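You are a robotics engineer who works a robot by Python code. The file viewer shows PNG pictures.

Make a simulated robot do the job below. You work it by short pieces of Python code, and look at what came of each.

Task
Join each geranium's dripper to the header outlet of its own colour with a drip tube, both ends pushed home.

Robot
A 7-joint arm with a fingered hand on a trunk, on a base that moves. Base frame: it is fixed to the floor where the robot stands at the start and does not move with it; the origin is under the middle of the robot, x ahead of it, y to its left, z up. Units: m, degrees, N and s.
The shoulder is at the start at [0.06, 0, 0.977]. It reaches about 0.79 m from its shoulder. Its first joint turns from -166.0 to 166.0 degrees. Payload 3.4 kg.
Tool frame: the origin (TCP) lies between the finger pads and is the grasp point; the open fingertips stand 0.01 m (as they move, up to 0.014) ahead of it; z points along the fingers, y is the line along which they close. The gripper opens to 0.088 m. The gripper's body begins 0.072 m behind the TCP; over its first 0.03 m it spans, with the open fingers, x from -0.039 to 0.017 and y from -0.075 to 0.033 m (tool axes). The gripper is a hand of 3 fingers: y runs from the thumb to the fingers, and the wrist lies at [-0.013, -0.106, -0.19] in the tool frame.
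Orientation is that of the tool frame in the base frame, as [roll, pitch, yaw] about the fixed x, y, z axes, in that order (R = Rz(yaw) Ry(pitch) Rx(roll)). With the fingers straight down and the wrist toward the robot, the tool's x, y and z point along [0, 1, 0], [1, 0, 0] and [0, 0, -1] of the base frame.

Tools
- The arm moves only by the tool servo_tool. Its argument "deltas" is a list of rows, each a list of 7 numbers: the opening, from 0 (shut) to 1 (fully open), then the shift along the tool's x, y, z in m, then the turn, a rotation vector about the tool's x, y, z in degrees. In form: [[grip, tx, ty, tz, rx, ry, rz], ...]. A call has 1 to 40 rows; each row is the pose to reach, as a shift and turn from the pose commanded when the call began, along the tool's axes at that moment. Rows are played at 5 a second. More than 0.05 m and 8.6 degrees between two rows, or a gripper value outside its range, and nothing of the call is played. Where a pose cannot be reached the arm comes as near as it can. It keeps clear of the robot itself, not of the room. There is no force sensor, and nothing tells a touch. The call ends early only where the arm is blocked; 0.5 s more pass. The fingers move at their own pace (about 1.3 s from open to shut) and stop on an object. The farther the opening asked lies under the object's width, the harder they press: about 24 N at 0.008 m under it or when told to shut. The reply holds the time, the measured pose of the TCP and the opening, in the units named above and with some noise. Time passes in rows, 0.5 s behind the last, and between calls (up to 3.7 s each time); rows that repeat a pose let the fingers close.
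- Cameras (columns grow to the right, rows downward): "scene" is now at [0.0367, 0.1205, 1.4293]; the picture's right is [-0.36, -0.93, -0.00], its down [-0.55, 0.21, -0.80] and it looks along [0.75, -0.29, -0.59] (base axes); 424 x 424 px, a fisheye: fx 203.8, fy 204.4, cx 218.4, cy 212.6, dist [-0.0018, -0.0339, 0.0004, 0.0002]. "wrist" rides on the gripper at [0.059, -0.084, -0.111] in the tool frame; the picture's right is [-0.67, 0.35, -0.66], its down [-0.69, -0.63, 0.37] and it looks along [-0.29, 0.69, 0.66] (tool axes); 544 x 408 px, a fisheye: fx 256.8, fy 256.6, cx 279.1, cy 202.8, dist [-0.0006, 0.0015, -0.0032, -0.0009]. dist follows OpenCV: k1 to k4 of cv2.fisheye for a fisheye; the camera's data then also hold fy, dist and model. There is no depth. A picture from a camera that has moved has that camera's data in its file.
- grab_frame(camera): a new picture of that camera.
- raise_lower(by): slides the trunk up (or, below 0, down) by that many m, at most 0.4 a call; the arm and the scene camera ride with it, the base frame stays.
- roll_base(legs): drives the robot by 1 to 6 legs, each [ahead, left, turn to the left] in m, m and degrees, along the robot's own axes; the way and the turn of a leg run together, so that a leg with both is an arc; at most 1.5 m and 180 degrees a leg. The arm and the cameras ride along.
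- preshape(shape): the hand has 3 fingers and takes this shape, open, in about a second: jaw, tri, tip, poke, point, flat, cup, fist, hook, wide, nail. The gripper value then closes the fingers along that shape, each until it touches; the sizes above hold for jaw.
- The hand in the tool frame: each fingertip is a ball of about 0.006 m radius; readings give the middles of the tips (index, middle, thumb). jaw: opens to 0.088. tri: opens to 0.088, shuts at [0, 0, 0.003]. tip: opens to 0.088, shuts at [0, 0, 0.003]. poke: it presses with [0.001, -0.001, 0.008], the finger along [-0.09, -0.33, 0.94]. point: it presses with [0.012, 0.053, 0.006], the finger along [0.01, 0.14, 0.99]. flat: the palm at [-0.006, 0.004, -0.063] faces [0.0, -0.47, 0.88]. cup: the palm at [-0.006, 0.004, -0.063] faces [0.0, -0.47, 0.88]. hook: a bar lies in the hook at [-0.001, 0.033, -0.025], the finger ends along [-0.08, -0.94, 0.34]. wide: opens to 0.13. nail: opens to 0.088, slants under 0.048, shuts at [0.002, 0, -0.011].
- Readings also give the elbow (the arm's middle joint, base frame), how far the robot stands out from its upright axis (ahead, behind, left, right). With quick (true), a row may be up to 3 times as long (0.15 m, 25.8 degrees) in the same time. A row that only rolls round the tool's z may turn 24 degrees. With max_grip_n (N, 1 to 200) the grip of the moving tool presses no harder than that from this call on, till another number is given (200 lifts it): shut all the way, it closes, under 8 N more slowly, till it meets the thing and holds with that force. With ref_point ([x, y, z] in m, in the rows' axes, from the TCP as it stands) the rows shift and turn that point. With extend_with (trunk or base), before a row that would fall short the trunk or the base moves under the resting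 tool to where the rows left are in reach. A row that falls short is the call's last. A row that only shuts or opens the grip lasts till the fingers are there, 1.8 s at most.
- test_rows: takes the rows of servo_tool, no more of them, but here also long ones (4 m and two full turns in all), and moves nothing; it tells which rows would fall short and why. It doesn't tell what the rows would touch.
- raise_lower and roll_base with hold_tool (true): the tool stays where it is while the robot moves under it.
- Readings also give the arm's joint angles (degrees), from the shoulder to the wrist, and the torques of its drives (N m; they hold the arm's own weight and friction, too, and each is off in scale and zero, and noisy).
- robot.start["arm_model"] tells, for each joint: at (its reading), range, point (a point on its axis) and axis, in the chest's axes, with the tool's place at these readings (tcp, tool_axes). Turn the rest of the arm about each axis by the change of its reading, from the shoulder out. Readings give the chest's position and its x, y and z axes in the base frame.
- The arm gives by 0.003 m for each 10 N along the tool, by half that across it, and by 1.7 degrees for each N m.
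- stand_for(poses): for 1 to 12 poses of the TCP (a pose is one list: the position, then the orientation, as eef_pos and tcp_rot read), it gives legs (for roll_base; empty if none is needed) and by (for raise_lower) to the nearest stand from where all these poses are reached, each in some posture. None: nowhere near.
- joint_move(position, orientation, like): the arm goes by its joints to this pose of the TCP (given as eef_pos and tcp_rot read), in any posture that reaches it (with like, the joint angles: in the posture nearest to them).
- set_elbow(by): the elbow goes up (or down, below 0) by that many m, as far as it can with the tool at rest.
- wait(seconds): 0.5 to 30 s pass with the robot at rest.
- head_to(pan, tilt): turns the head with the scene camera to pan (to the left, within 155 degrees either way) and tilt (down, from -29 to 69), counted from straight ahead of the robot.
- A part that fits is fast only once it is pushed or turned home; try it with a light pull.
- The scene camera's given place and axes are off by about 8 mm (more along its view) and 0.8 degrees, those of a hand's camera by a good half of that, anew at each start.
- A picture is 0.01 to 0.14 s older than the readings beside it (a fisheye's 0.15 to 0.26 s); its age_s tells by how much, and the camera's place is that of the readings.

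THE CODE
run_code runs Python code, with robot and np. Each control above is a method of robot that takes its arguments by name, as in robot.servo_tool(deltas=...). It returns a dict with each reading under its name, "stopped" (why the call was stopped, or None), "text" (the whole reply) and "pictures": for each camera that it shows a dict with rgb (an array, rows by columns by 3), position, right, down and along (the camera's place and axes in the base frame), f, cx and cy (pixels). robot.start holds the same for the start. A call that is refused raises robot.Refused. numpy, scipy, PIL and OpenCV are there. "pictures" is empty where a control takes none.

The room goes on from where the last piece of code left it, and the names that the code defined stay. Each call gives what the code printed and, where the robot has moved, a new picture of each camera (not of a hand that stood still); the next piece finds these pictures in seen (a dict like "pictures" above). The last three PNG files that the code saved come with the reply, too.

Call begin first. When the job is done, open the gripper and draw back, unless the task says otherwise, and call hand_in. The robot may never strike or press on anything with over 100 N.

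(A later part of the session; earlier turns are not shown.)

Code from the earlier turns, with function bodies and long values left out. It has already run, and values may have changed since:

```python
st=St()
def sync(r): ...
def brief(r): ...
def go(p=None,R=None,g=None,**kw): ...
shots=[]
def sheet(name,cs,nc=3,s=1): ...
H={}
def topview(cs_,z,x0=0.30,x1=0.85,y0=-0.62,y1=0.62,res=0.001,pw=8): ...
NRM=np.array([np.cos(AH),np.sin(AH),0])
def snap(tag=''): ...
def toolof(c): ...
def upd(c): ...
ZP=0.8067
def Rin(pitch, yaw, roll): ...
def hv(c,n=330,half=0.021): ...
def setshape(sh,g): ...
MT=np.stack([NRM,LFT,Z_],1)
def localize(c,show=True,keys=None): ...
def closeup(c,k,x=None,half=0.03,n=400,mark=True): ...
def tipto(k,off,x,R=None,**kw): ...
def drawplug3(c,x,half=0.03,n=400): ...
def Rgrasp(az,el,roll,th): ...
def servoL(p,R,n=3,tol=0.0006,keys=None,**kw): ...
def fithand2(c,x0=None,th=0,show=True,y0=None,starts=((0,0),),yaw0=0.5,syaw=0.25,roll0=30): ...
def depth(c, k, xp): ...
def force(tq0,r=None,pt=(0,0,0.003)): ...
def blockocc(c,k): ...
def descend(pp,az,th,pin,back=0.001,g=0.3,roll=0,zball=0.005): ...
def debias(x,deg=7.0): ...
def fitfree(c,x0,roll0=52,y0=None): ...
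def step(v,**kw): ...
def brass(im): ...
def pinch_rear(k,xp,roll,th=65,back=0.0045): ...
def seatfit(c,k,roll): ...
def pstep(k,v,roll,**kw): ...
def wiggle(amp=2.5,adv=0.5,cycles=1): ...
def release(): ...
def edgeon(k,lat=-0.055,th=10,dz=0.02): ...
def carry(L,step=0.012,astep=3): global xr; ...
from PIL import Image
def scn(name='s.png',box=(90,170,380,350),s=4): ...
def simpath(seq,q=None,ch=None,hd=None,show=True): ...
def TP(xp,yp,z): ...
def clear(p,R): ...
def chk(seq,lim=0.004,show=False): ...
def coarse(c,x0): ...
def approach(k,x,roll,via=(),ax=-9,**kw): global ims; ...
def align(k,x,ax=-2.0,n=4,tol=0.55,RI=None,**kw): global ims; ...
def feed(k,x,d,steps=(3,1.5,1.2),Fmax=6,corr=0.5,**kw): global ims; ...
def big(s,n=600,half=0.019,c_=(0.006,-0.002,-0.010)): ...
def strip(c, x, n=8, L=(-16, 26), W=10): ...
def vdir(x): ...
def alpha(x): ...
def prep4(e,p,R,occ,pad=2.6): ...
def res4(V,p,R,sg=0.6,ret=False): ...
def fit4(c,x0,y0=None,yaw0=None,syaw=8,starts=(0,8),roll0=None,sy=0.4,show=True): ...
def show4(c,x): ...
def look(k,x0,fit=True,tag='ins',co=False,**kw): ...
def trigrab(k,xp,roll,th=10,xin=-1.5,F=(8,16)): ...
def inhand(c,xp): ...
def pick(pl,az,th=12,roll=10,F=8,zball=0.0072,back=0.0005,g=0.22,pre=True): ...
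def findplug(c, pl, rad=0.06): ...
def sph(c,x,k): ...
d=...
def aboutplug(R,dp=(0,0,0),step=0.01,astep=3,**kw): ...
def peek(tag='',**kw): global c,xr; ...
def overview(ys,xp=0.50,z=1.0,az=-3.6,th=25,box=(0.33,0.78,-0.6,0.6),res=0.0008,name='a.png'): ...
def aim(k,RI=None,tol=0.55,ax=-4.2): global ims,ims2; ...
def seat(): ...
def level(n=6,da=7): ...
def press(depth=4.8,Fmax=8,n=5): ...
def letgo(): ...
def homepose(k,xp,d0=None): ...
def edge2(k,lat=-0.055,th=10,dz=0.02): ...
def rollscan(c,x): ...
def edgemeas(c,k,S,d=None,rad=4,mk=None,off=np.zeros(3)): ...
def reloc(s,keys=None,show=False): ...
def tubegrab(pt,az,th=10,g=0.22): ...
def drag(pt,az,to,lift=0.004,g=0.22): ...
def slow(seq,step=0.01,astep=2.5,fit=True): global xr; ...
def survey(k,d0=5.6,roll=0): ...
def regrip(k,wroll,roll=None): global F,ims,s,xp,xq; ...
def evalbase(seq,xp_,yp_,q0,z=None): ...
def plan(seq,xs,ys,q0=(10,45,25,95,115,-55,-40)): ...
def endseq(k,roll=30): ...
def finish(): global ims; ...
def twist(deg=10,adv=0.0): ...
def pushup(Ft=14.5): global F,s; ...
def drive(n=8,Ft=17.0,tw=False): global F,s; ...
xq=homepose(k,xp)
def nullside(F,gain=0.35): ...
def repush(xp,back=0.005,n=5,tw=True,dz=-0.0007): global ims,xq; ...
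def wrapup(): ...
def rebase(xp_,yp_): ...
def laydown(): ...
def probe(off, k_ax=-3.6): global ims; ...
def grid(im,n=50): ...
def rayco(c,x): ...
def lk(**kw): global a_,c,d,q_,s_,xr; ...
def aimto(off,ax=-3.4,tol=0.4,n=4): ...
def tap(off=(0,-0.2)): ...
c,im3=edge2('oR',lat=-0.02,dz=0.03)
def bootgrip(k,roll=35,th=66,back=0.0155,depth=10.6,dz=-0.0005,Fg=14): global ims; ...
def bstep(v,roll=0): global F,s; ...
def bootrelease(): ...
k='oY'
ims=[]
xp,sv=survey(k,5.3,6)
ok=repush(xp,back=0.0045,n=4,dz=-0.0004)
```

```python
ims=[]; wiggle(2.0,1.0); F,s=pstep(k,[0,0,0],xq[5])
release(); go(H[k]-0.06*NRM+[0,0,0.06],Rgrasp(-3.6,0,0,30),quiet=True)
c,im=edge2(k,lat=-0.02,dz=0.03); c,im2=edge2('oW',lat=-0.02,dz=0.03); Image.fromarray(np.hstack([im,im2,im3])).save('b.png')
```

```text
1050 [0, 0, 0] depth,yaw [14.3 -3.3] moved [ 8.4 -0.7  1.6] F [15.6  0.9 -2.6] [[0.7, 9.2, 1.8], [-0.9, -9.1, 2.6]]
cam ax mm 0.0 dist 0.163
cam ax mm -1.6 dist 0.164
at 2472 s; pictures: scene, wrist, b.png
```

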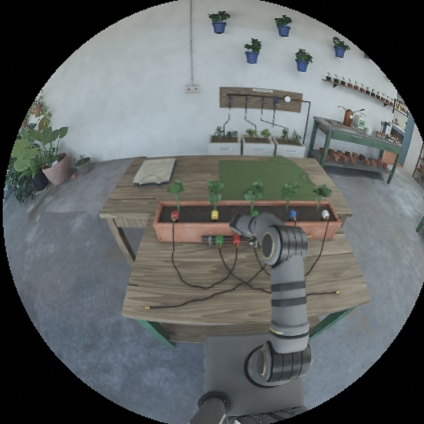

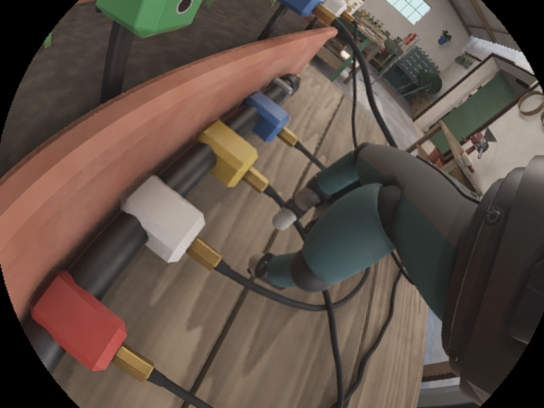

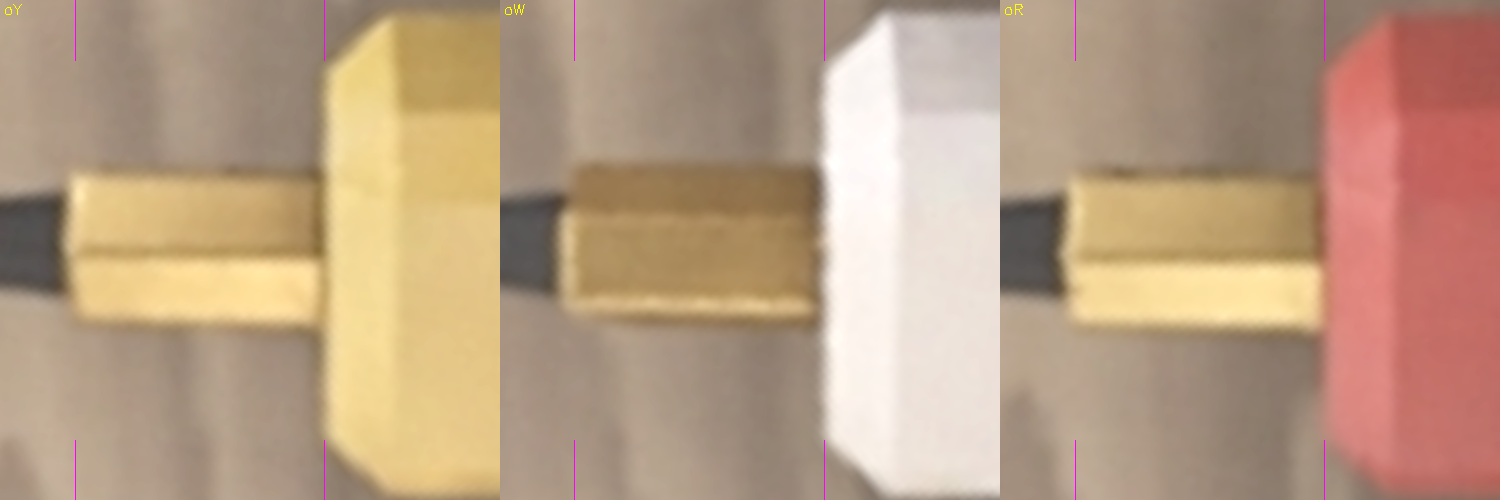

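```python
def shoulder(kk,Ft=26,roll=35,proll=0,depth=10.7,wig=True):
    global k,F,ims
    k=kk; bootgrip(k,roll=roll,depth=depth); F=force(st.tq0)[0]
    for i in range(10):
        bstep([2.5 if F[0]<15 else 1.8,round(float(np.clip(-0.25*F[1],-0.5,0.5)),2),round(float(np.clip(-0.25*F[2],-0.5,0.5)),2)],roll=proll)
        if F[0]>Ft or abs(shots[-1]['tips'][2,0])>0.006 or (toolof(shots[-1])[0]-st.pa)@NRM*1e3>6+11-depth: break
    if wig and abs(shots[-1]['tips'][2,0])<0.0045:
        wiggle(1.8,0); bstep([0,0,0],roll=proll)
go(H['oW']-0.07*NRM+[0,0,0.06],Rgrasp(-3.6,0,0,25),quiet=True)
shoulder('oW'); sheet('a.png',ims,5)
```

```text
servo err [ 0.2 -1.5  0.1] [ 0.02  0.22 -0.16]
  servo err [ 0.3 -0.8  1.2] [ 0.01  0.14 -0.13]
  servo err [-0.6  0.8 -0. ] [-0.04 -0.29  0.43]
  servo err [-0.7 -1.2 -0.3] [-0.01  0.17 -0.18]
grip w 0.0083 tool [[1.2, 7.3, 2.8], [-7.0, -1.8, -49.3], [-0.8, -9.3, 1.6]] wz [45.1, 61.7, 53.5]
grip w 0.0072 tool [[1.5, 5.6, 2.5], [-7.0, -1.8, -49.3], [0.6, -8.9, 2.1]] wz [46.4, 61.7, 54.1]
F [ 2.2 -0.3 -1.1]
1059 [2.5, 0.07, 0.28] depth,yaw [10.1  1. ] moved [ 0.5 -0.   0. ] F [ 6.   0.2 -1.6] [[1.5, 5.6, 2.5], [0.6, -8.9, 2.1]] 0.0073
1060 [2.5, -0.05, 0.41] depth,yaw [10.1  0.9] moved [ 1.4 -0.1  0.4] F [10.8  0.4 -2.3] [[1.5, 5.6, 2.5], [0.4, -8.2, 1.1]] 0.0073
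1061 [2.5, -0.1, 0.5] depth,yaw [9.9 1.3] moved [ 3.1 -0.3  1.4] F [14.3  0.7 -2.5] [[1.5, 5.6, 2.5], [-2.6, -8.5, 0.4]] 0.0075
1062 [2.5, -0.18, 0.5] depth,yaw [9.8 0.7] moved [ 4.  -0.7  1.9] F [19.   0.1 -3.5] [[1.5, 5.6, 2.5], [-2.5, -7.0, 0.9]] 0.0079
1063 [1.8, -0.03, 0.5] depth,yaw [10.   0.9] moved [ 4.1 -0.8  2. ] F [21.   1.3 -3.7] [[1.5, 5.6, 2.5], [-2.5, -7.0, 0.9]] 0.0079
1064 [1.8, -0.31, 0.5] depth,yaw [10.1 -1.1] moved [ 5.5 -1.   2.5] F [22.7  1.6 -2.6] [[1.5, 5.6, 2.5], [-1.5, -7.2, 1.0]] 0.0079
1065 [1.8, -0.4, 0.5] depth,yaw [10.  -3.6] moved [ 5.6 -1.1  2.3] F [25.2  1.2 -4.1] [[1.0, 5.4, 1.9], [-1.5, -7.2, 1.0]] 0.0076
1066 [1.8, -0.31, 0.5] depth,yaw [ 9.8 -6.8] moved [ 9.1 -2.3  6. ] F [ 23.2   1.6 -10.6] [[1.0, 4.4, 1.9], [-7.1, -7.7, 0.4]] 0.0068
at 2492 s; pictures: scene, wrist, a.png
```

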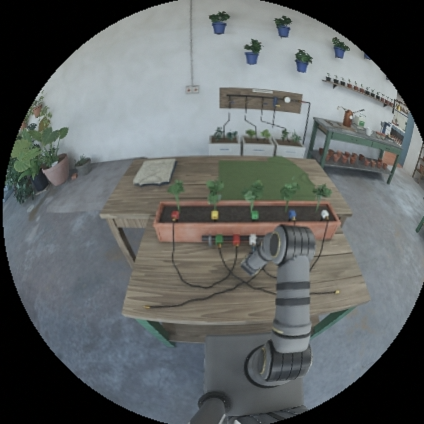

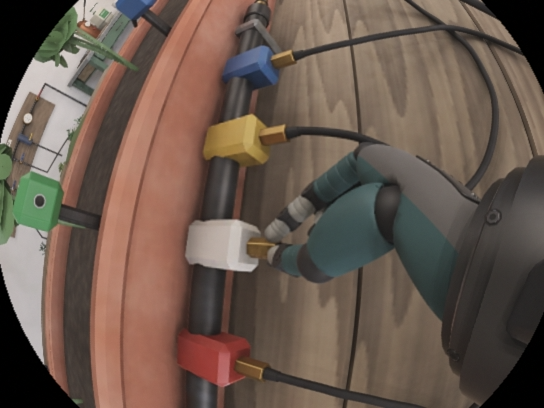

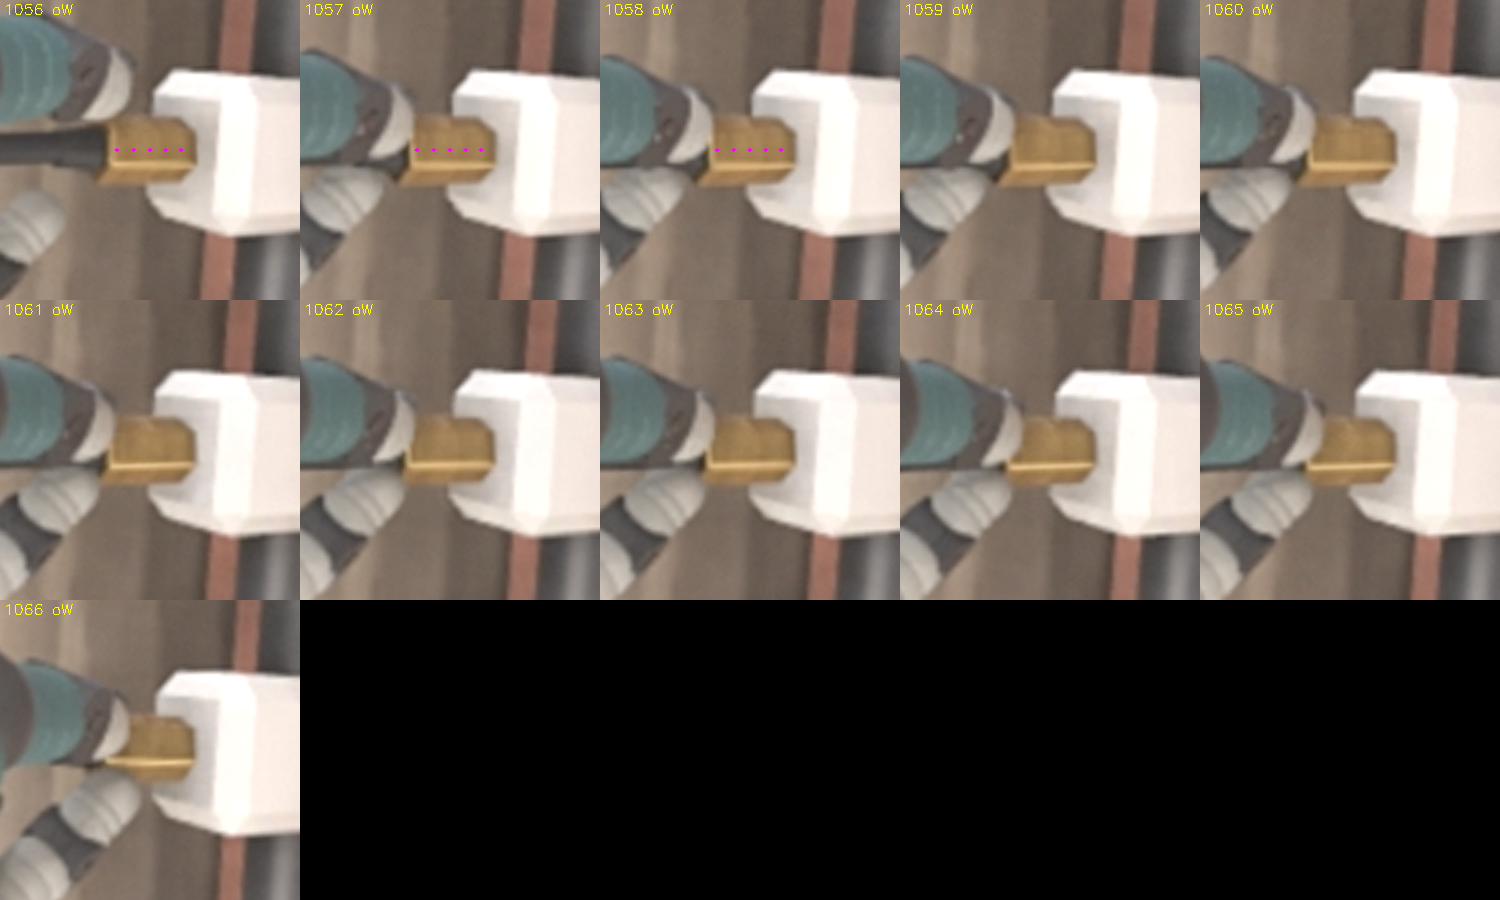

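```python
step([-5,0,2.0]); st.last=robot.wait(seconds=0.5); print(force(st.tq0)[0].round(1))
bootrelease(); go(H[k]-0.06*NRM+[0,0,0.06],Rgrasp(-3.6,0,0,30),quiet=True)
c,im=edge2('oW',lat=-0.02,dz=0.03); c,im4=edge2('oB',lat=0.07,dz=0.03); Image.fromarray(np.hstack([im2,im,im4])).save('b.png')
```

```text
[12.7  1.8 -5.5]
unload [ 4.5  2.4 -2. ]
unload [ 2.1  3.7 -3.6]
cam ax mm 1.4 dist 0.164
cam ax mm 1.4 dist 0.218
at 2503 s; pictures: scene, wrist, b.png
```

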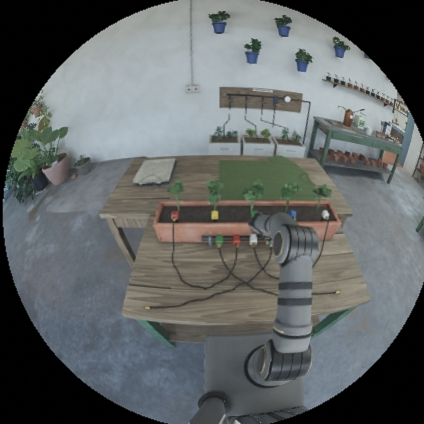

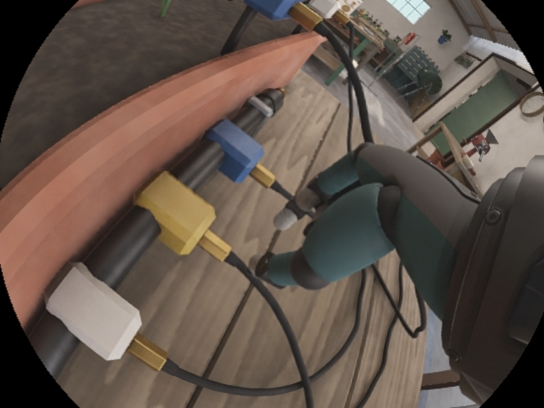

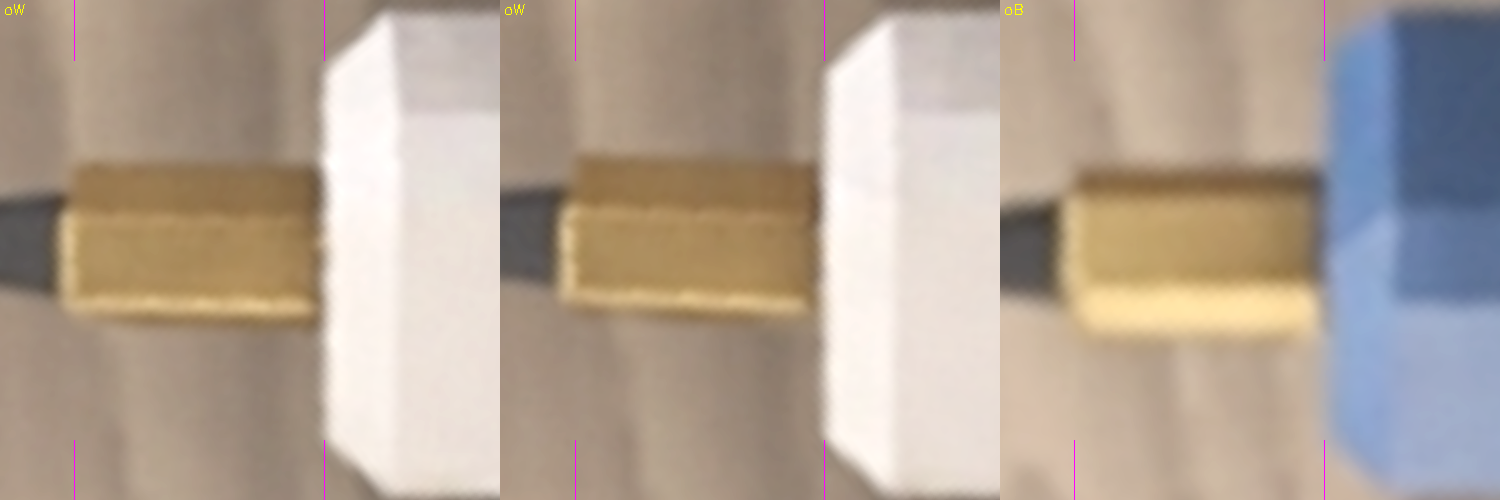

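```python
seq=[(TP(0.63,-0.03,0.93),Rgrasp(-3.6,0,0,15)),(TP(0.50,0.0,0.96),Rgrasp(-3.6,0,0,15))]; chk(seq,0.0,True)
for p,R in seq: go(p,R,quiet=True)
setshape('nail',0.25); st.dp=np.zeros(3); st.dR=np.eye(3); cs=[]
for p,R in ((TP(0.44,0.07,0.94),Rgrasp(-30,0,0,12)),(TP(0.44,0.06,0.92),Rgrasp(-80,0,0,12))):
    o=simpath([(p,R)]); assert o[0][0]>2
    go(p,R,quiet=True); cs.append(snap('look'))
Image.fromarray(np.vstack([topview([c_],ZP-0.003,0.33,0.68,-0.45,0.25,0.0007) for c_ in cs])).save('a.png')
```

```text
clearance 38.7 cam/dG
[0.444 0.042 0.94 ] margin 14.9 err mm 0.0 [ -7.  20.  22. 126. 141. -69.  -5.]
[0.443 0.032 0.92 ] margin 0.1 err mm 0.0 [ -1.  33.  15. 109. 164. -78.  16.]
Traceback (most recent call last):
  File "code262", line 5, in <module>
    o=simpath([(p,R)]); assert o[0][0]>2
                               ^^^^^^^^^
AssertionError
at 2510 s; pictures: scene, wrist
```

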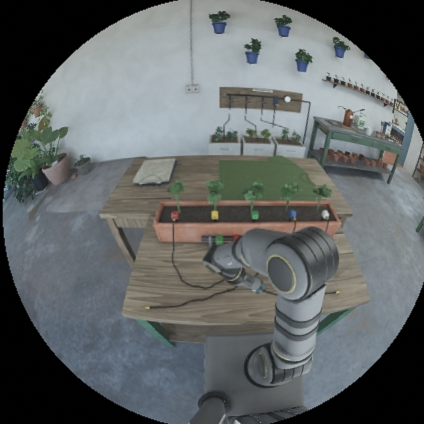

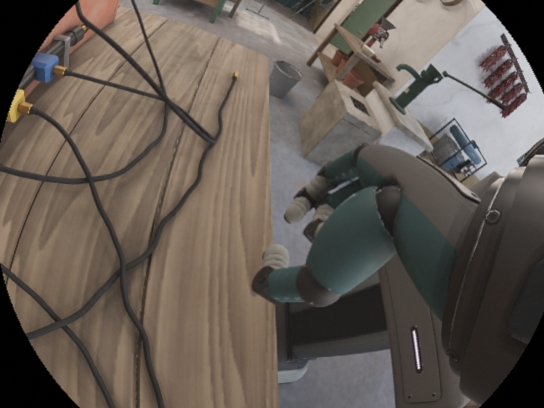

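```python
brief(st.last); Image.fromarray(topview([cs[0]],ZP-0.003,0.33,0.68,-0.45,0.25,0.0005)).save('a.png')
```

```text
t 2510.2 pos [0.4434 0.043  0.9438] rpy [179.7, -11.9, -30.0] w 0.0216 err mm [-0.1  0.8  3.8] deg [-0.2  0.2 -0.1] q [-6.7, 19.0, 22.4, 126.2, 142.0, -69.8, -5.7] stop None
at 2510 s; pictures: a.png
```

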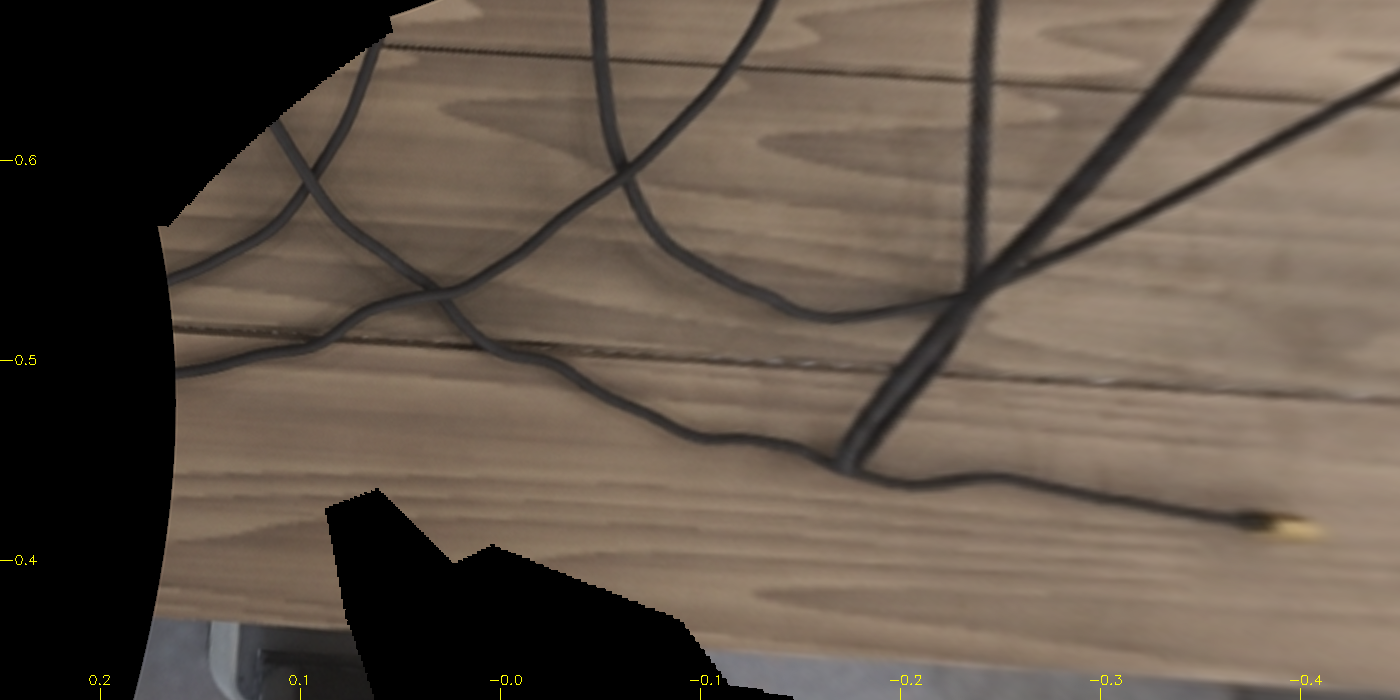

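```python
for az0 in (70,55,40):
    print(az0); simpath([(np.array([0.48,-0.05,0.88]),Rgrasp(15,0,0,10)),(np.array([0.467,-0.09,0.83]),Rgrasp(az0,0,0,10)),(np.array([0.467,-0.09,0.797]),Rgrasp(az0,0,0,10)),(np.array([0.42,0.0,0.806]),Rgrasp(az0,0,0,10)),(np.array([0.425,0.15,0.806]),Rgrasp(30,0,0,10))])
```

```text
70
[ 0.48 -0.05  0.88] margin 5.5 err mm 0.0 [  2.  21.   9. 141.  87. -37. -13.]
[ 0.467 -0.09   0.83 ] margin 0.0 err mm 3.0 [ 37.  33.   8. 142. -26. -32.  14.]
[ 0.467 -0.09   0.797] margin 8.3 err mm 0.1 [ 36.  42.   6. 139. -23. -37.  11.]
[0.42  0.    0.806] margin 0.0 err mm 86.4 [ 24.  38.  10. 147.  -3. -50.   5.]
[0.425 0.15  0.806] margin 0.0 err mm 91.4 [ -8.  52.  39. 134.  82. -67.   9.]
55
[ 0.48 -0.05  0.88] margin 5.5 err mm 0.0 [  2.  21.   9. 141.  87. -37. -13.]
[ 0.467 -0.09   0.83 ] margin 0.3 err mm 0.1 [ 27.  32.   5. 145.  -2. -35.  13.]
[ 0.467 -0.09   0.797] margin 5.8 err mm 0.0 [ 27.  41.   4. 141.  -2. -40.  12.]
[0.42  0.    0.806] margin 0.0 err mm 89.9 [ 15.  38.  12. 147.  18. -53.  11.]
[0.425 0.15  0.806] margin 0.0 err mm 65.4 [-11.  50.  36. 134.  84. -64.   9.]
40
[ 0.48 -0.05  0.88] margin 5.5 err mm 0.0 [  2.  21.   9. 141.  87. -37. -13.]
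[ 0.467 -0.09   0.83 ] margin 1.5 err mm 0.1 [ 18.  32.   3. 145.  22. -36.  12.]
[ 0.467 -0.09   0.797] margin 5.5 err mm 0.0 [ 19.  41.   4. 142.  19. -41.  14.]
[0.42  0.    0.806] margin 0.0 err mm 64.0 [  6.  39.  14. 147.  39. -53.  17.]
[0.425 0.15  0.806] margin 0.0 err mm 34.3 [-15.  48.  33. 134.  86. -61.   9.]
at 2510 s; pictures: none, as the robot has not moved
```

```python
sq=[(np.array([0.467,-0.09,0.85]),Rgrasp(62,0,0,10)),(np.array([0.467,-0.09,0.797]),Rgrasp(62,0,0,10)),(np.array([0.425,0.0,0.806]),Rgrasp(62,0,0,10)),(np.array([0.425,0.16,0.806]),Rgrasp(35,0,0,10)),(np.array([0.425,0.16,0.85]),Rgrasp(35,0,0,10))]
plan(sq,[0.0,0.03],[-0.05,0.04],q0=(20,35,10,130,10,-30,10))
```

```text
0.0 -0.05 (13, 29, np.float64(0.1)) j4 [130, 125, 134, 105, 108] j6 [-22, -29, -37, -56, -58]
0.0 0.04 (11, 25, np.float64(0.1)) j4 [126, 122, 136, 120, 124] j6 [-18, -25, -35, -48, -49]
0.03 -0.05 (7, 34, np.float64(0.1)) j4 [137, 132, 140, 109, 113] j6 [-26, -34, -42, -59, -61]
0.03 0.04 (5, 29, np.float64(0.1)) j4 [133, 128, 142, 125, 129] j6 [-22, -29, -40, -54, -53]
at 2510 s; pictures: none, as the robot has not moved
```

```python
go(TP(0.55,0.04,0.97),Rgrasp(0,0,0,12),quiet=True)
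r=rebase(0.01,0.04); sync(r)
sq=[(np.array([0.46,-0.07,0.92]),Rgrasp(30,0,0,10)),(np.array([0.445,-0.115,0.865]),Rgrasp(60,0,0,10))]; o=simpath(sq); assert min(a[0] for a in o)>3
for p,R in sq: go(p,R,0.22,quiet=True)
cA=snap('look'); Image.fromarray(topview([cA],ZP-0.003,0.38,0.56,-0.16,0.08,0.0003)).save('a.png')
```

```text
base [0.0073, 0.0365, -3.9] table frame 0.004993741154706444 0.036886346380195896 None chest [0.0078, 0.0406, 1.119]
[ 0.46 -0.07  0.92] margin 15.9 err mm 0.0 [ 11.  19.   8. 131.  87. -26. -39.]
[ 0.445 -0.115  0.865] margin 13.8 err mm 0.1 [ 47.  32.  23. 131.   4. -17.  -5.]
at 2517 s; pictures: scene, wrist, a.png
```

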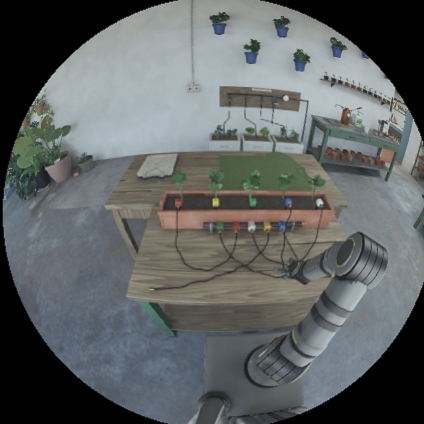

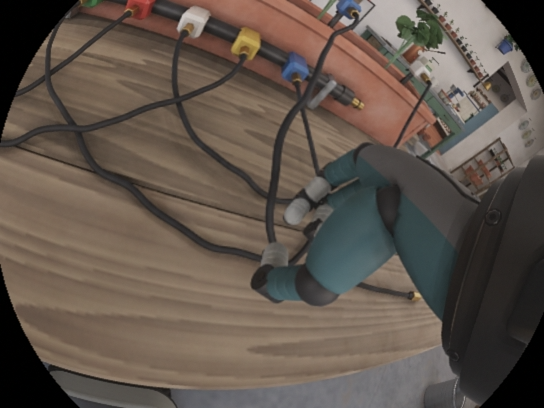

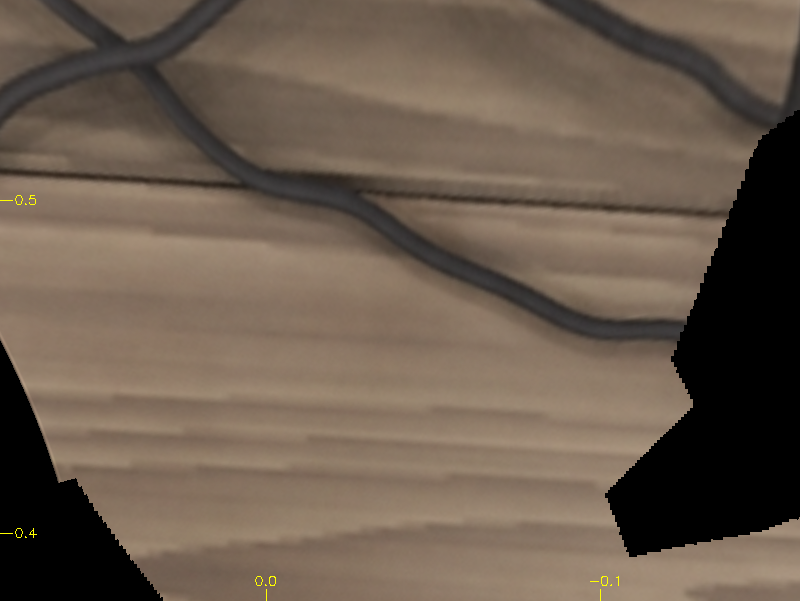

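```python
b,s=drag(np.array([0.4676,-0.0835]),61,[(0.43,-0.02,62),(0.42,0.08,52),(0.43,0.175,35)])
sheet('b.png',[hv(b),hv(s)],2)
sq=[(np.array([0.44,0.10,0.90]),Rgrasp(0,0,0,12)),(np.array([0.43,0.0,0.89]),Rgrasp(-60,0,0,12))]; o=simpath(sq); assert min(a[0] for a in o)>3
for p,R in sq: go(p,R,0.22,quiet=True)
cA=snap('look'); Image.fromarray(topview([cA],ZP-0.003,0.34,0.60,-0.25,0.15,0.0004)).save('a.png'); scn(box=(110,180,380,320))
```

```text
servo err [ 0.9 -0.2 -0.3] [-0.1   0.01 -0.37] read [ 1.6  0.7 -1.3]
  servo err [1.5 1.8 1.2] [0.09 0.02 0.18] read [-0.8  2.5  0.7]
down w 0.0201 tool [[2.2, 15.5, -10.9], [-7.5, -4.5, -40.5], [1.7, -17.2, -12.0]] wz [5.8, 33.3, 6.8]
   lag [ 1.2 -0.5  0.2] F [-1.3 -0.3 -0.9]
grip w 0.0007 tool [[1.9, 4.8, -9.3], [-7.7, -2.5, -40.9], [2.2, -10.1, -11.3]] wz [5.1, 34.6, 7.2]
lift w 0.0005 tool [[3.4, 4.3, -9.9], [-6.9, -1.7, -45.5], [1.8, -11.2, -10.8]] wz [12.3, 45.5, 12.9]
drag w 0.0 tool [[3.4, 4.3, -9.9], [-6.9, -1.7, -45.5], [1.6, -8.8, -10.8]] wz [16.7, 49.9, 17.2]
[0.44 0.1  0.9 ] margin 26.3 err mm 0.0 [  8.  41.  44. 116. 109. -73. -10.]
[0.43 0.   0.89] margin 29.6 err mm 0.0 [ 16.  50.  36.  96. 134. -85.  11.]
at 2543 s; pictures: scene, wrist, b.png, a.png, s.png
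```

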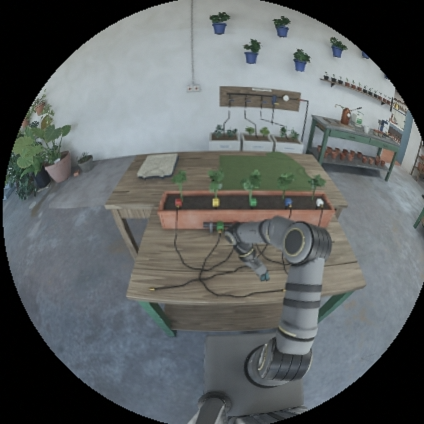

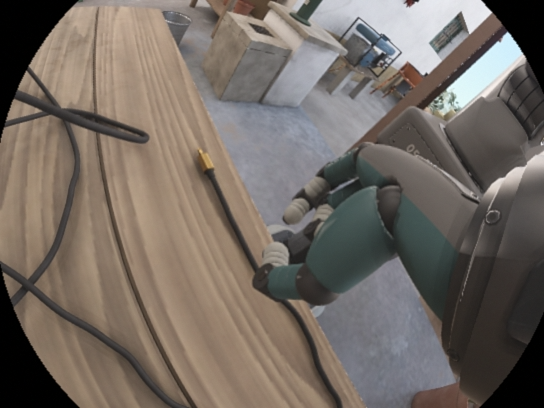

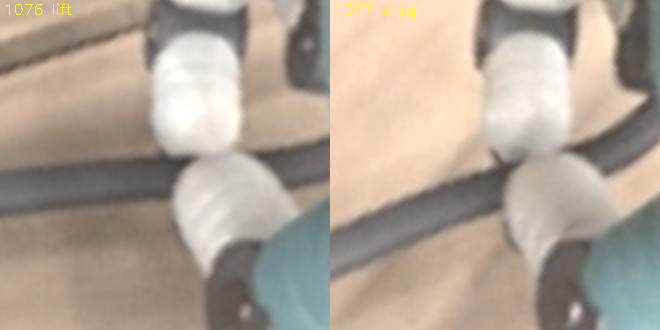

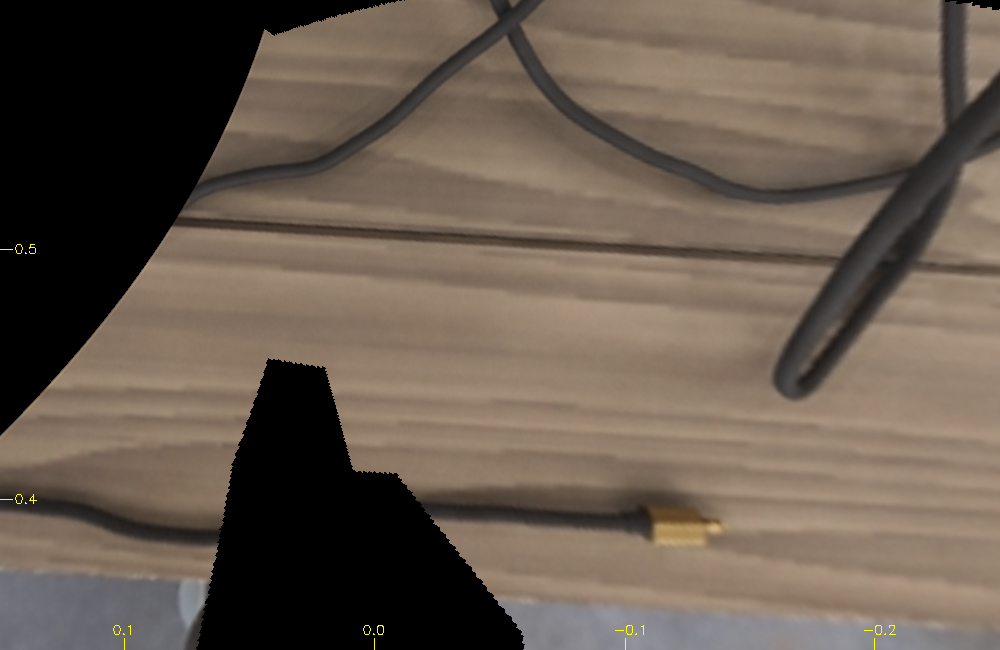

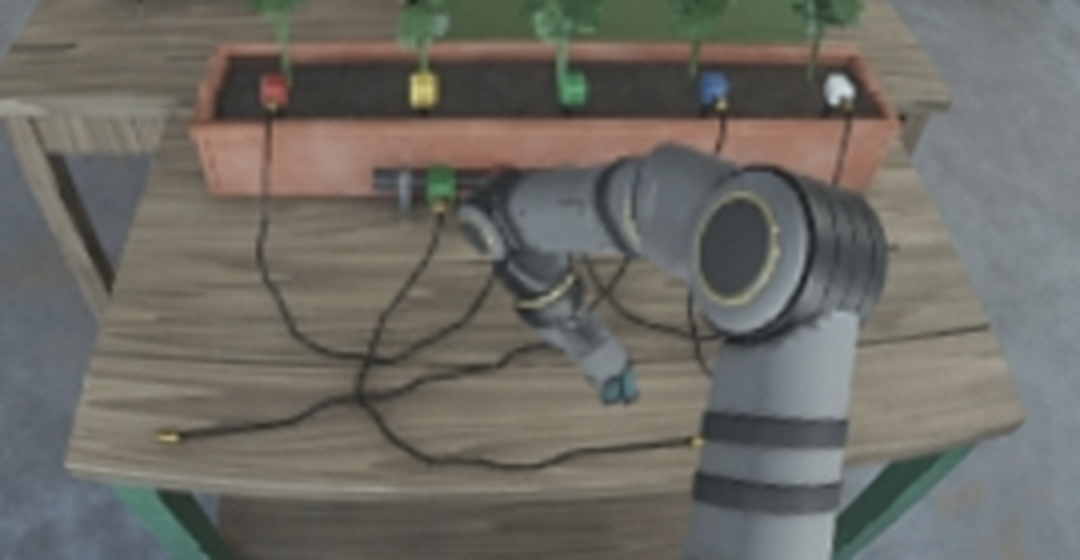

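```python
sq=[(np.array([0.391,-0.082,0.857]),Rgrasp(-92,0,0,12)),(np.array([0.39,-0.122,0.795]),Rgrasp(-92,0,10,12)),(TP(0.48,-0.02,0.86),Rgrasp(-45,0,8,11)),(TP(0.56,0.01,0.885),Rgrasp(-18,0,6,10))]+endseq('dG')
plan(sq,[0.115,0.125],[0.04,0.09,0.13],q0=(10,45,25,110,147,-60,28))
```

```text
0.115 0.04 (19, 34, np.float64(0.1)) j4 [123, 125, 125, 114, 47, 83, 105] j6 [-64, -44, -55, -58, -84, -68, -34]
0.115 0.09 (21, 29, np.float64(0.1)) j4 [120, 121, 125, 116, 51, 85, 105] j6 [-64, -45, -52, -54, -80, -63, -29]
0.115 0.13 (23, 24, np.float64(0.1)) j4 [117, 116, 124, 116, 52, 85, 104] j6 [-64, -46, -49, -51, -77, -59, -26]
0.125 0.04 (19, 34, np.float64(0.1)) j4 [125, 127, 127, 117, 54, 86, 108] j6 [-62, -43, -54, -57, -82, -67, -34]
0.125 0.09 (19, 29, np.float64(0.1)) j4 [123, 123, 128, 118, 57, 88, 108] j6 [-62, -44, -50, -53, -78, -62, -30]
0.125 0.13 (21, 24, np.float64(0.1)) j4 [119, 118, 126, 118, 57, 89, 107] j6 [-62, -45, -48, -50, -75, -59, -27]
at 2543 s; pictures: none, as the robot has not moved
```

```python
go(np.array([0.44,-0.03,0.99]),Rgrasp(-30,0,0,12),quiet=True)
r=rebase(0.12,0.08); sync(r)
sq=[(np.array([0.45,-0.04,0.94]),Rgrasp(-55,0,0,12)),(np.array([0.391,-0.075,0.87]),Rgrasp(-92,0,0,12))]; o=simpath(sq); assert min(a[0] for a in o)>3
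for p,R in sq: go(p,R,0.22,quiet=True)
cA=snap('look'); pl,az=findplug(cA,[0.39,-0.122],0.04); print(pl,az)
o=simpath([(np.r_[pl[:2],0.82],Rgrasp(az,0,10,12)),(np.r_[pl[:2],0.795],Rgrasp(az,0,10,12))]); assert min(a[0] for a in o)>2
xr,azp=pick(pl,az,th=12,back=0.0,zball=0.0064,g=0.21); st.roll0=rollscan(shots[-1],xr); xr[5]=60; xr=fit4(shots[-1],xr,yaw0=0,syaw=4,roll0=60,y0=-1.7,sy=0.15)
Image.fromarray(show4(shots[-1],xr)).save('b.png')
```

```text
base [0.1274, 0.0762, -4.0] table frame 0.12236396761362812 0.08404914889426882 None chest [0.1252, 0.0764, 1.1192]
[ 0.45 -0.04  0.94] margin 20.5 err mm 0.0 [ 36.  23.  41. 126. 135. -73.  -0.]
[ 0.391 -0.075  0.87 ] margin 21.0 err mm 0.0 [ 41.  36.  29. 123. 142. -68.  19.]
[([0.391, -0.117], -93, 504)]
[ 0.391  -0.1174  0.8067] -92.95874106638665
[ 0.391 -0.117  0.82 ] margin 22.9 err mm 0.0 [ 44.  41.  22. 124. 133. -51.  20.]
[ 0.391 -0.117  0.795] margin 25.0 err mm 0.0 [ 43.  46.  20. 122. 131. -49.  23.]
plug [ 391.6 -118.3  806.7  -93.1]
  servo err [-0.3 -0.8  1.2] [-0.24  0.1   0.01] read [-0.6  0.3  0.5]
  servo err [ 0.2  0.7 -1.3] [ 0.28 -0.04  0.15] read [ 0.9  1.3 -1.9]
down w 0.0186 tool [[1.5, 14.5, -11.8], [-7.7, -3.5, -40.0], [1.7, -15.6, -10.8]] wz [6.0, 34.4, 10.2]
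   lag [-1.   0.3  1.9] F [ 1.6  1.2 -4.8]
grip w 0.0086 tool [[3.3, 9.1, -10.9], [-7.2, -2.1, -49.2], [1.0, -12.3, -11.8]] wz [6.7, 43.4, 10.8]
lift w 0.0077 tool [[3.3, 9.1, -10.9], [-7.2, -1.6, -46.1], [1.4, -10.7, -12.2]] wz [8.7, 42.2, 13.0]
lift w 0.0077 tool [[3.3, 9.1, -10.9], [-7.2, -1.6, -46.1], [1.4, -10.7, -12.2]] wz [28.1, 61.6, 32.4]
  1087 lift c [ 1.3 -0.7 -7.2] pitch,yaw,roll [11.2 -1.4 47.6] alpha 14.5 cost 80.8
rollscan [70.2 81.5 91.2 91.1 84.1 79.9]
  1087 lift c [ 1.6 -1.7 -8. ] pitch,yaw,roll [10.7 -1.  61.7] alpha 14.6 cost 73.5
at 2561 s; pictures: scene, wrist, a.png, b.png
```

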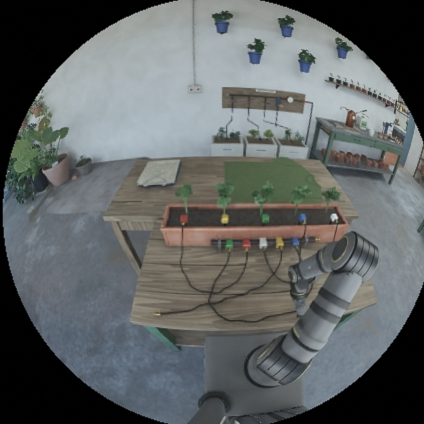

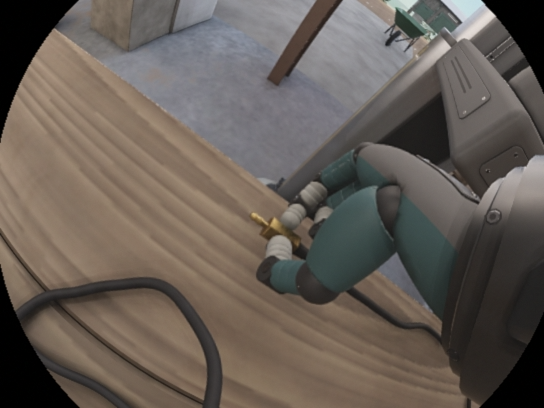

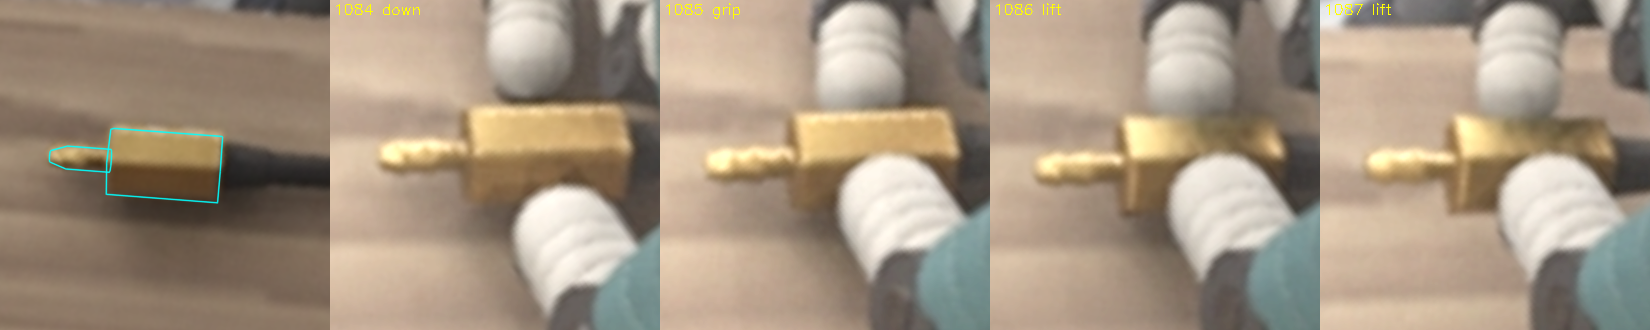

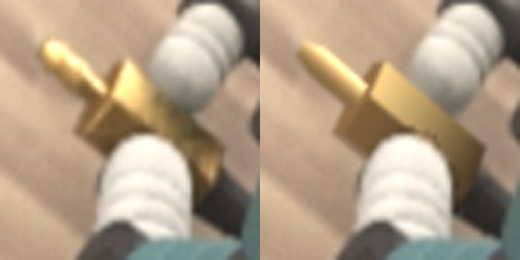

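```python
ims=[]; k='dG'; st.yaw0=0; st.tq0=None; st.roll0=61; print(st.p@MT)
sq=[(TP(0.43,-0.068,0.83),Rgrasp(-75,0,10,11)),(TP(0.478,-0.018,0.85),Rgrasp(-48,0,9,11)),(TP(0.55,0.008,0.875),Rgrasp(-22,0,7,10)),(TP(0.63,0.02,0.91),Rgrasp(-7,0,5,9)),(TP(0.685,0.022,0.94),Rgrasp(-3.6,0,4,8)),(TP(0.722,0.022,0.96),Rgrasp(-3.6,0,3,7))]
o=simpath(sq,show=False); assert min(a[0] for a in o)>2
slow(sq,step=0.008,astep=2.0)
sheet('a.png',ims,6); Image.fromarray(show4(shots[-1],xr)).save('b.png')
print([(c_['tips'][[0,2],1]*1e3).round(1).tolist() for c_ in shots[-7:]]); scn(box=(110,190,380,340))
```

```text
[ 0.4016 -0.093   0.8153]
  1088 carry c [ 1.2 -0.8 -6.9] pitch,yaw,roll [ 6.8 -2.8 62.3] alpha 18.7 cost 65.6
    w 0.0084 az,el [-69.   5.]
  1089 carry c [ 1.2 -0.7 -6.8] pitch,yaw,roll [ 6.4 -1.3 61.6] alpha 18.2 cost 44.6
    w 0.0084 az,el [-44.   5.]
  1090 carry c [ 1.6 -1.3 -7.6] pitch,yaw,roll [ 2.8 -1.2 61.2] alpha 20.8 cost 92.4
    w 0.0084 az,el [-18.   7.]
  1091 carry c [ 2.2 -1.6 -5.1] pitch,yaw,roll [-12.    1.9  65.2] alpha 29.3 cost 58.4
    w 0.0055 az,el [-7. 21.]
  1092 carry c [ 2.3 -1.6 -4.9] pitch,yaw,roll [-14.6   0.8  66. ] alpha 31.9 cost 55.7
    w 0.0055 az,el [-3. 22.]
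  1093 carry c [16.8 -1.9 -4.8] pitch,yaw,roll [-18.5 -15.5  61.3] alpha 40.2 cost 115.0
    w 0.0055 az,el [16. 25.]
[[9.1, -10.7], [9.1, -10.7], [9.1, -10.7], [9.1, -12.0], [8.2, -12.4], [8.2, -12.4], [8.2, -12.4]]
at 2579 s; pictures: scene, wrist, a.png, b.png, s.png
```

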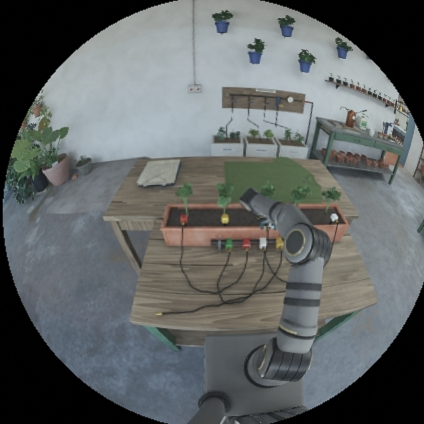

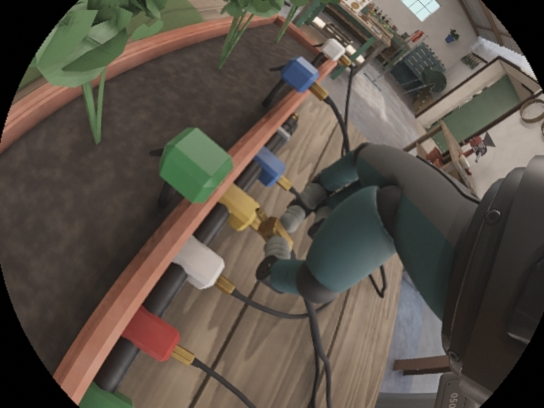

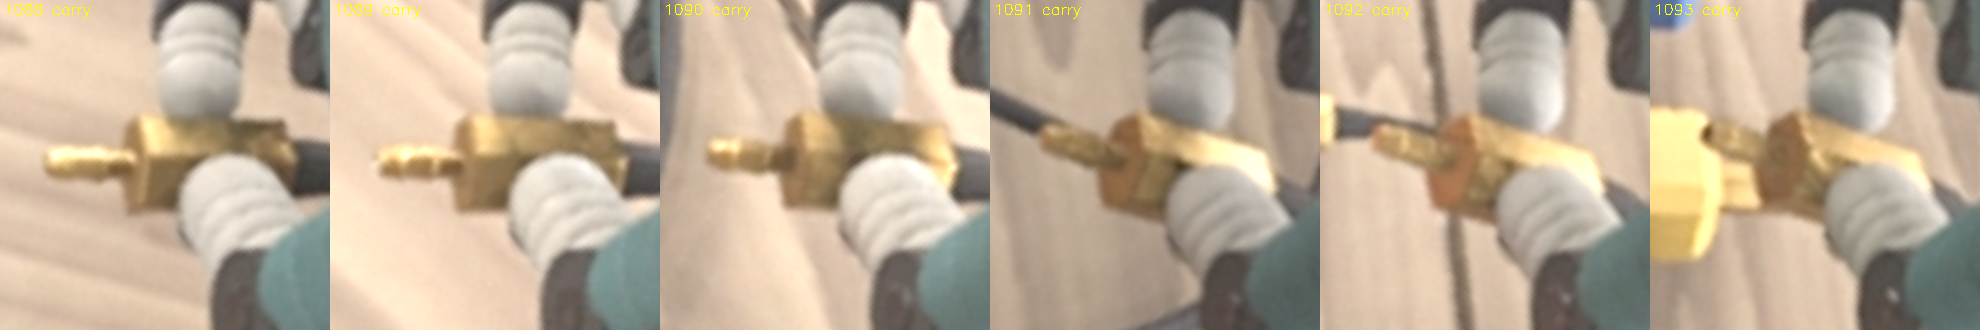

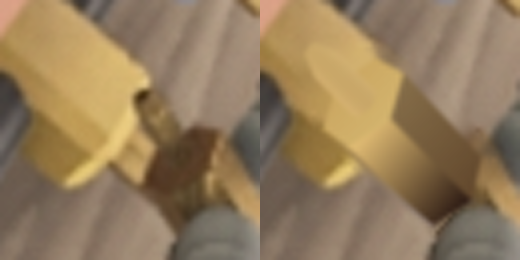

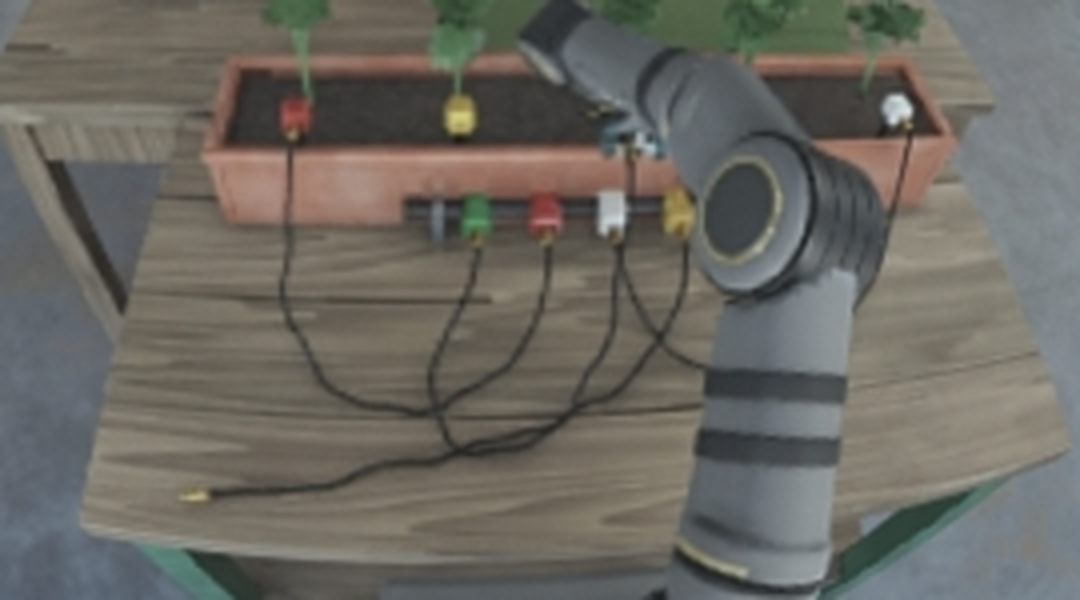

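```python
xr=np.array([2.3,-1.8,-4.9,-15.5,0.8,64.]); st.y0=-1.9; st.roll0=63
for roll,th in ((16,7),(16,3),(16,0),(20,3)):
    RI=Rgrasp(-3.6,0,roll,th); print(roll,th,clear(H[k]+0.006*NRM-RI@(np.array([2,-1.8,-6])/1e3+0.021*Rin(th,0,0)[:,0]),RI))
ims=[];ims2=[]; aboutplug(Rgrasp(-3.6,0,16,4),step=0.004,astep=1.2); st.tq0=st.last['joint torques']
lk(); sheet('a.png',[hv(c,n=500),closeup(c,k,n=500)],2); sheet('b.png',ims2[-1:],1)
```

```text
16 7 (np.float64(-0.002522106880384102), 'cam/fdG')
16 3 (np.float64(-0.009481439568532549), 'cam/fdG')
16 0 (np.float64(-0.013453024061660643), 'cam/fdG')
20 3 (np.float64(-0.010446676687703032), 'cam/fdG')
Traceback (most recent call last):
  File "code271", line 5, in <module>
    lk(); sheet('a.png',[hv(c,n=500),closeup(c,k,n=500)],2); sheet('b.png',ims2[-1:],1)
    ~~^^
  File "code211", line 11, in lk
    assert c['tips'][0,1]-c['tips'][2,1]>0.0135,'grip empty'
           ^^^^^^^^^^^^^^^^^^^^^^^^^^^^^^^^^^^^
AssertionError: grip empty
at 2582 s; pictures: scene, wrist
```

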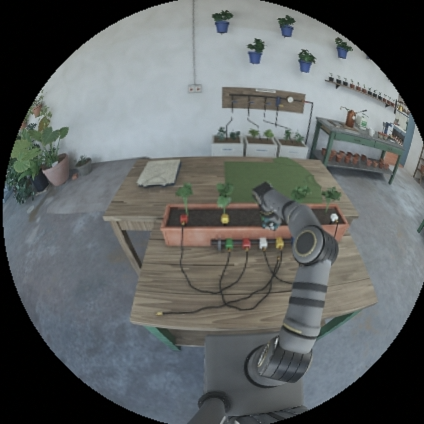

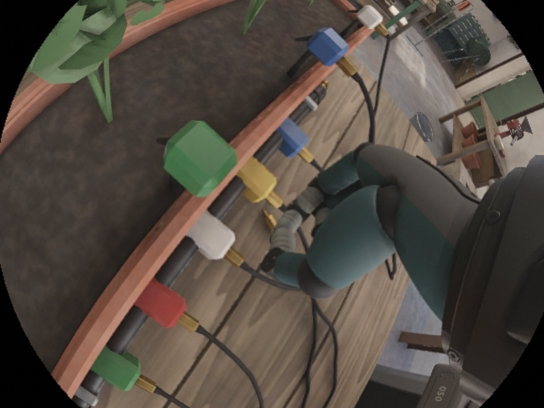

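```python
st.y0=None; go(g=0.25,max_grip_n=200,quiet=True); cs=[]
sq=[(TP(0.66,0.02,0.96),Rgrasp(-3.6,0,8,10)),(TP(0.57,-0.01,0.91),Rgrasp(-3.6,0,15,14)),(TP(0.52,0.05,0.90),Rgrasp(-3.6,0,0,14))]; chk(sq,0.0,True)
for p,R in sq: go(p,R,quiet=True); c=snap('look'); localize(c,False); upd(c); cs.append(c)
Image.fromarray(np.hstack([topview([c_],ZP-0.003,0.42,0.78,-0.16,0.14,0.0005) for c_ in cs[1:]])).save('a.png'); Image.fromarray(cs[1]['rgb']).resize((1088,816),Image.LANCZOS).save('b.png')
```

```text
clearance 30.8 cam/fdG
at 2588 s; pictures: scene, wrist, a.png, b.png
```

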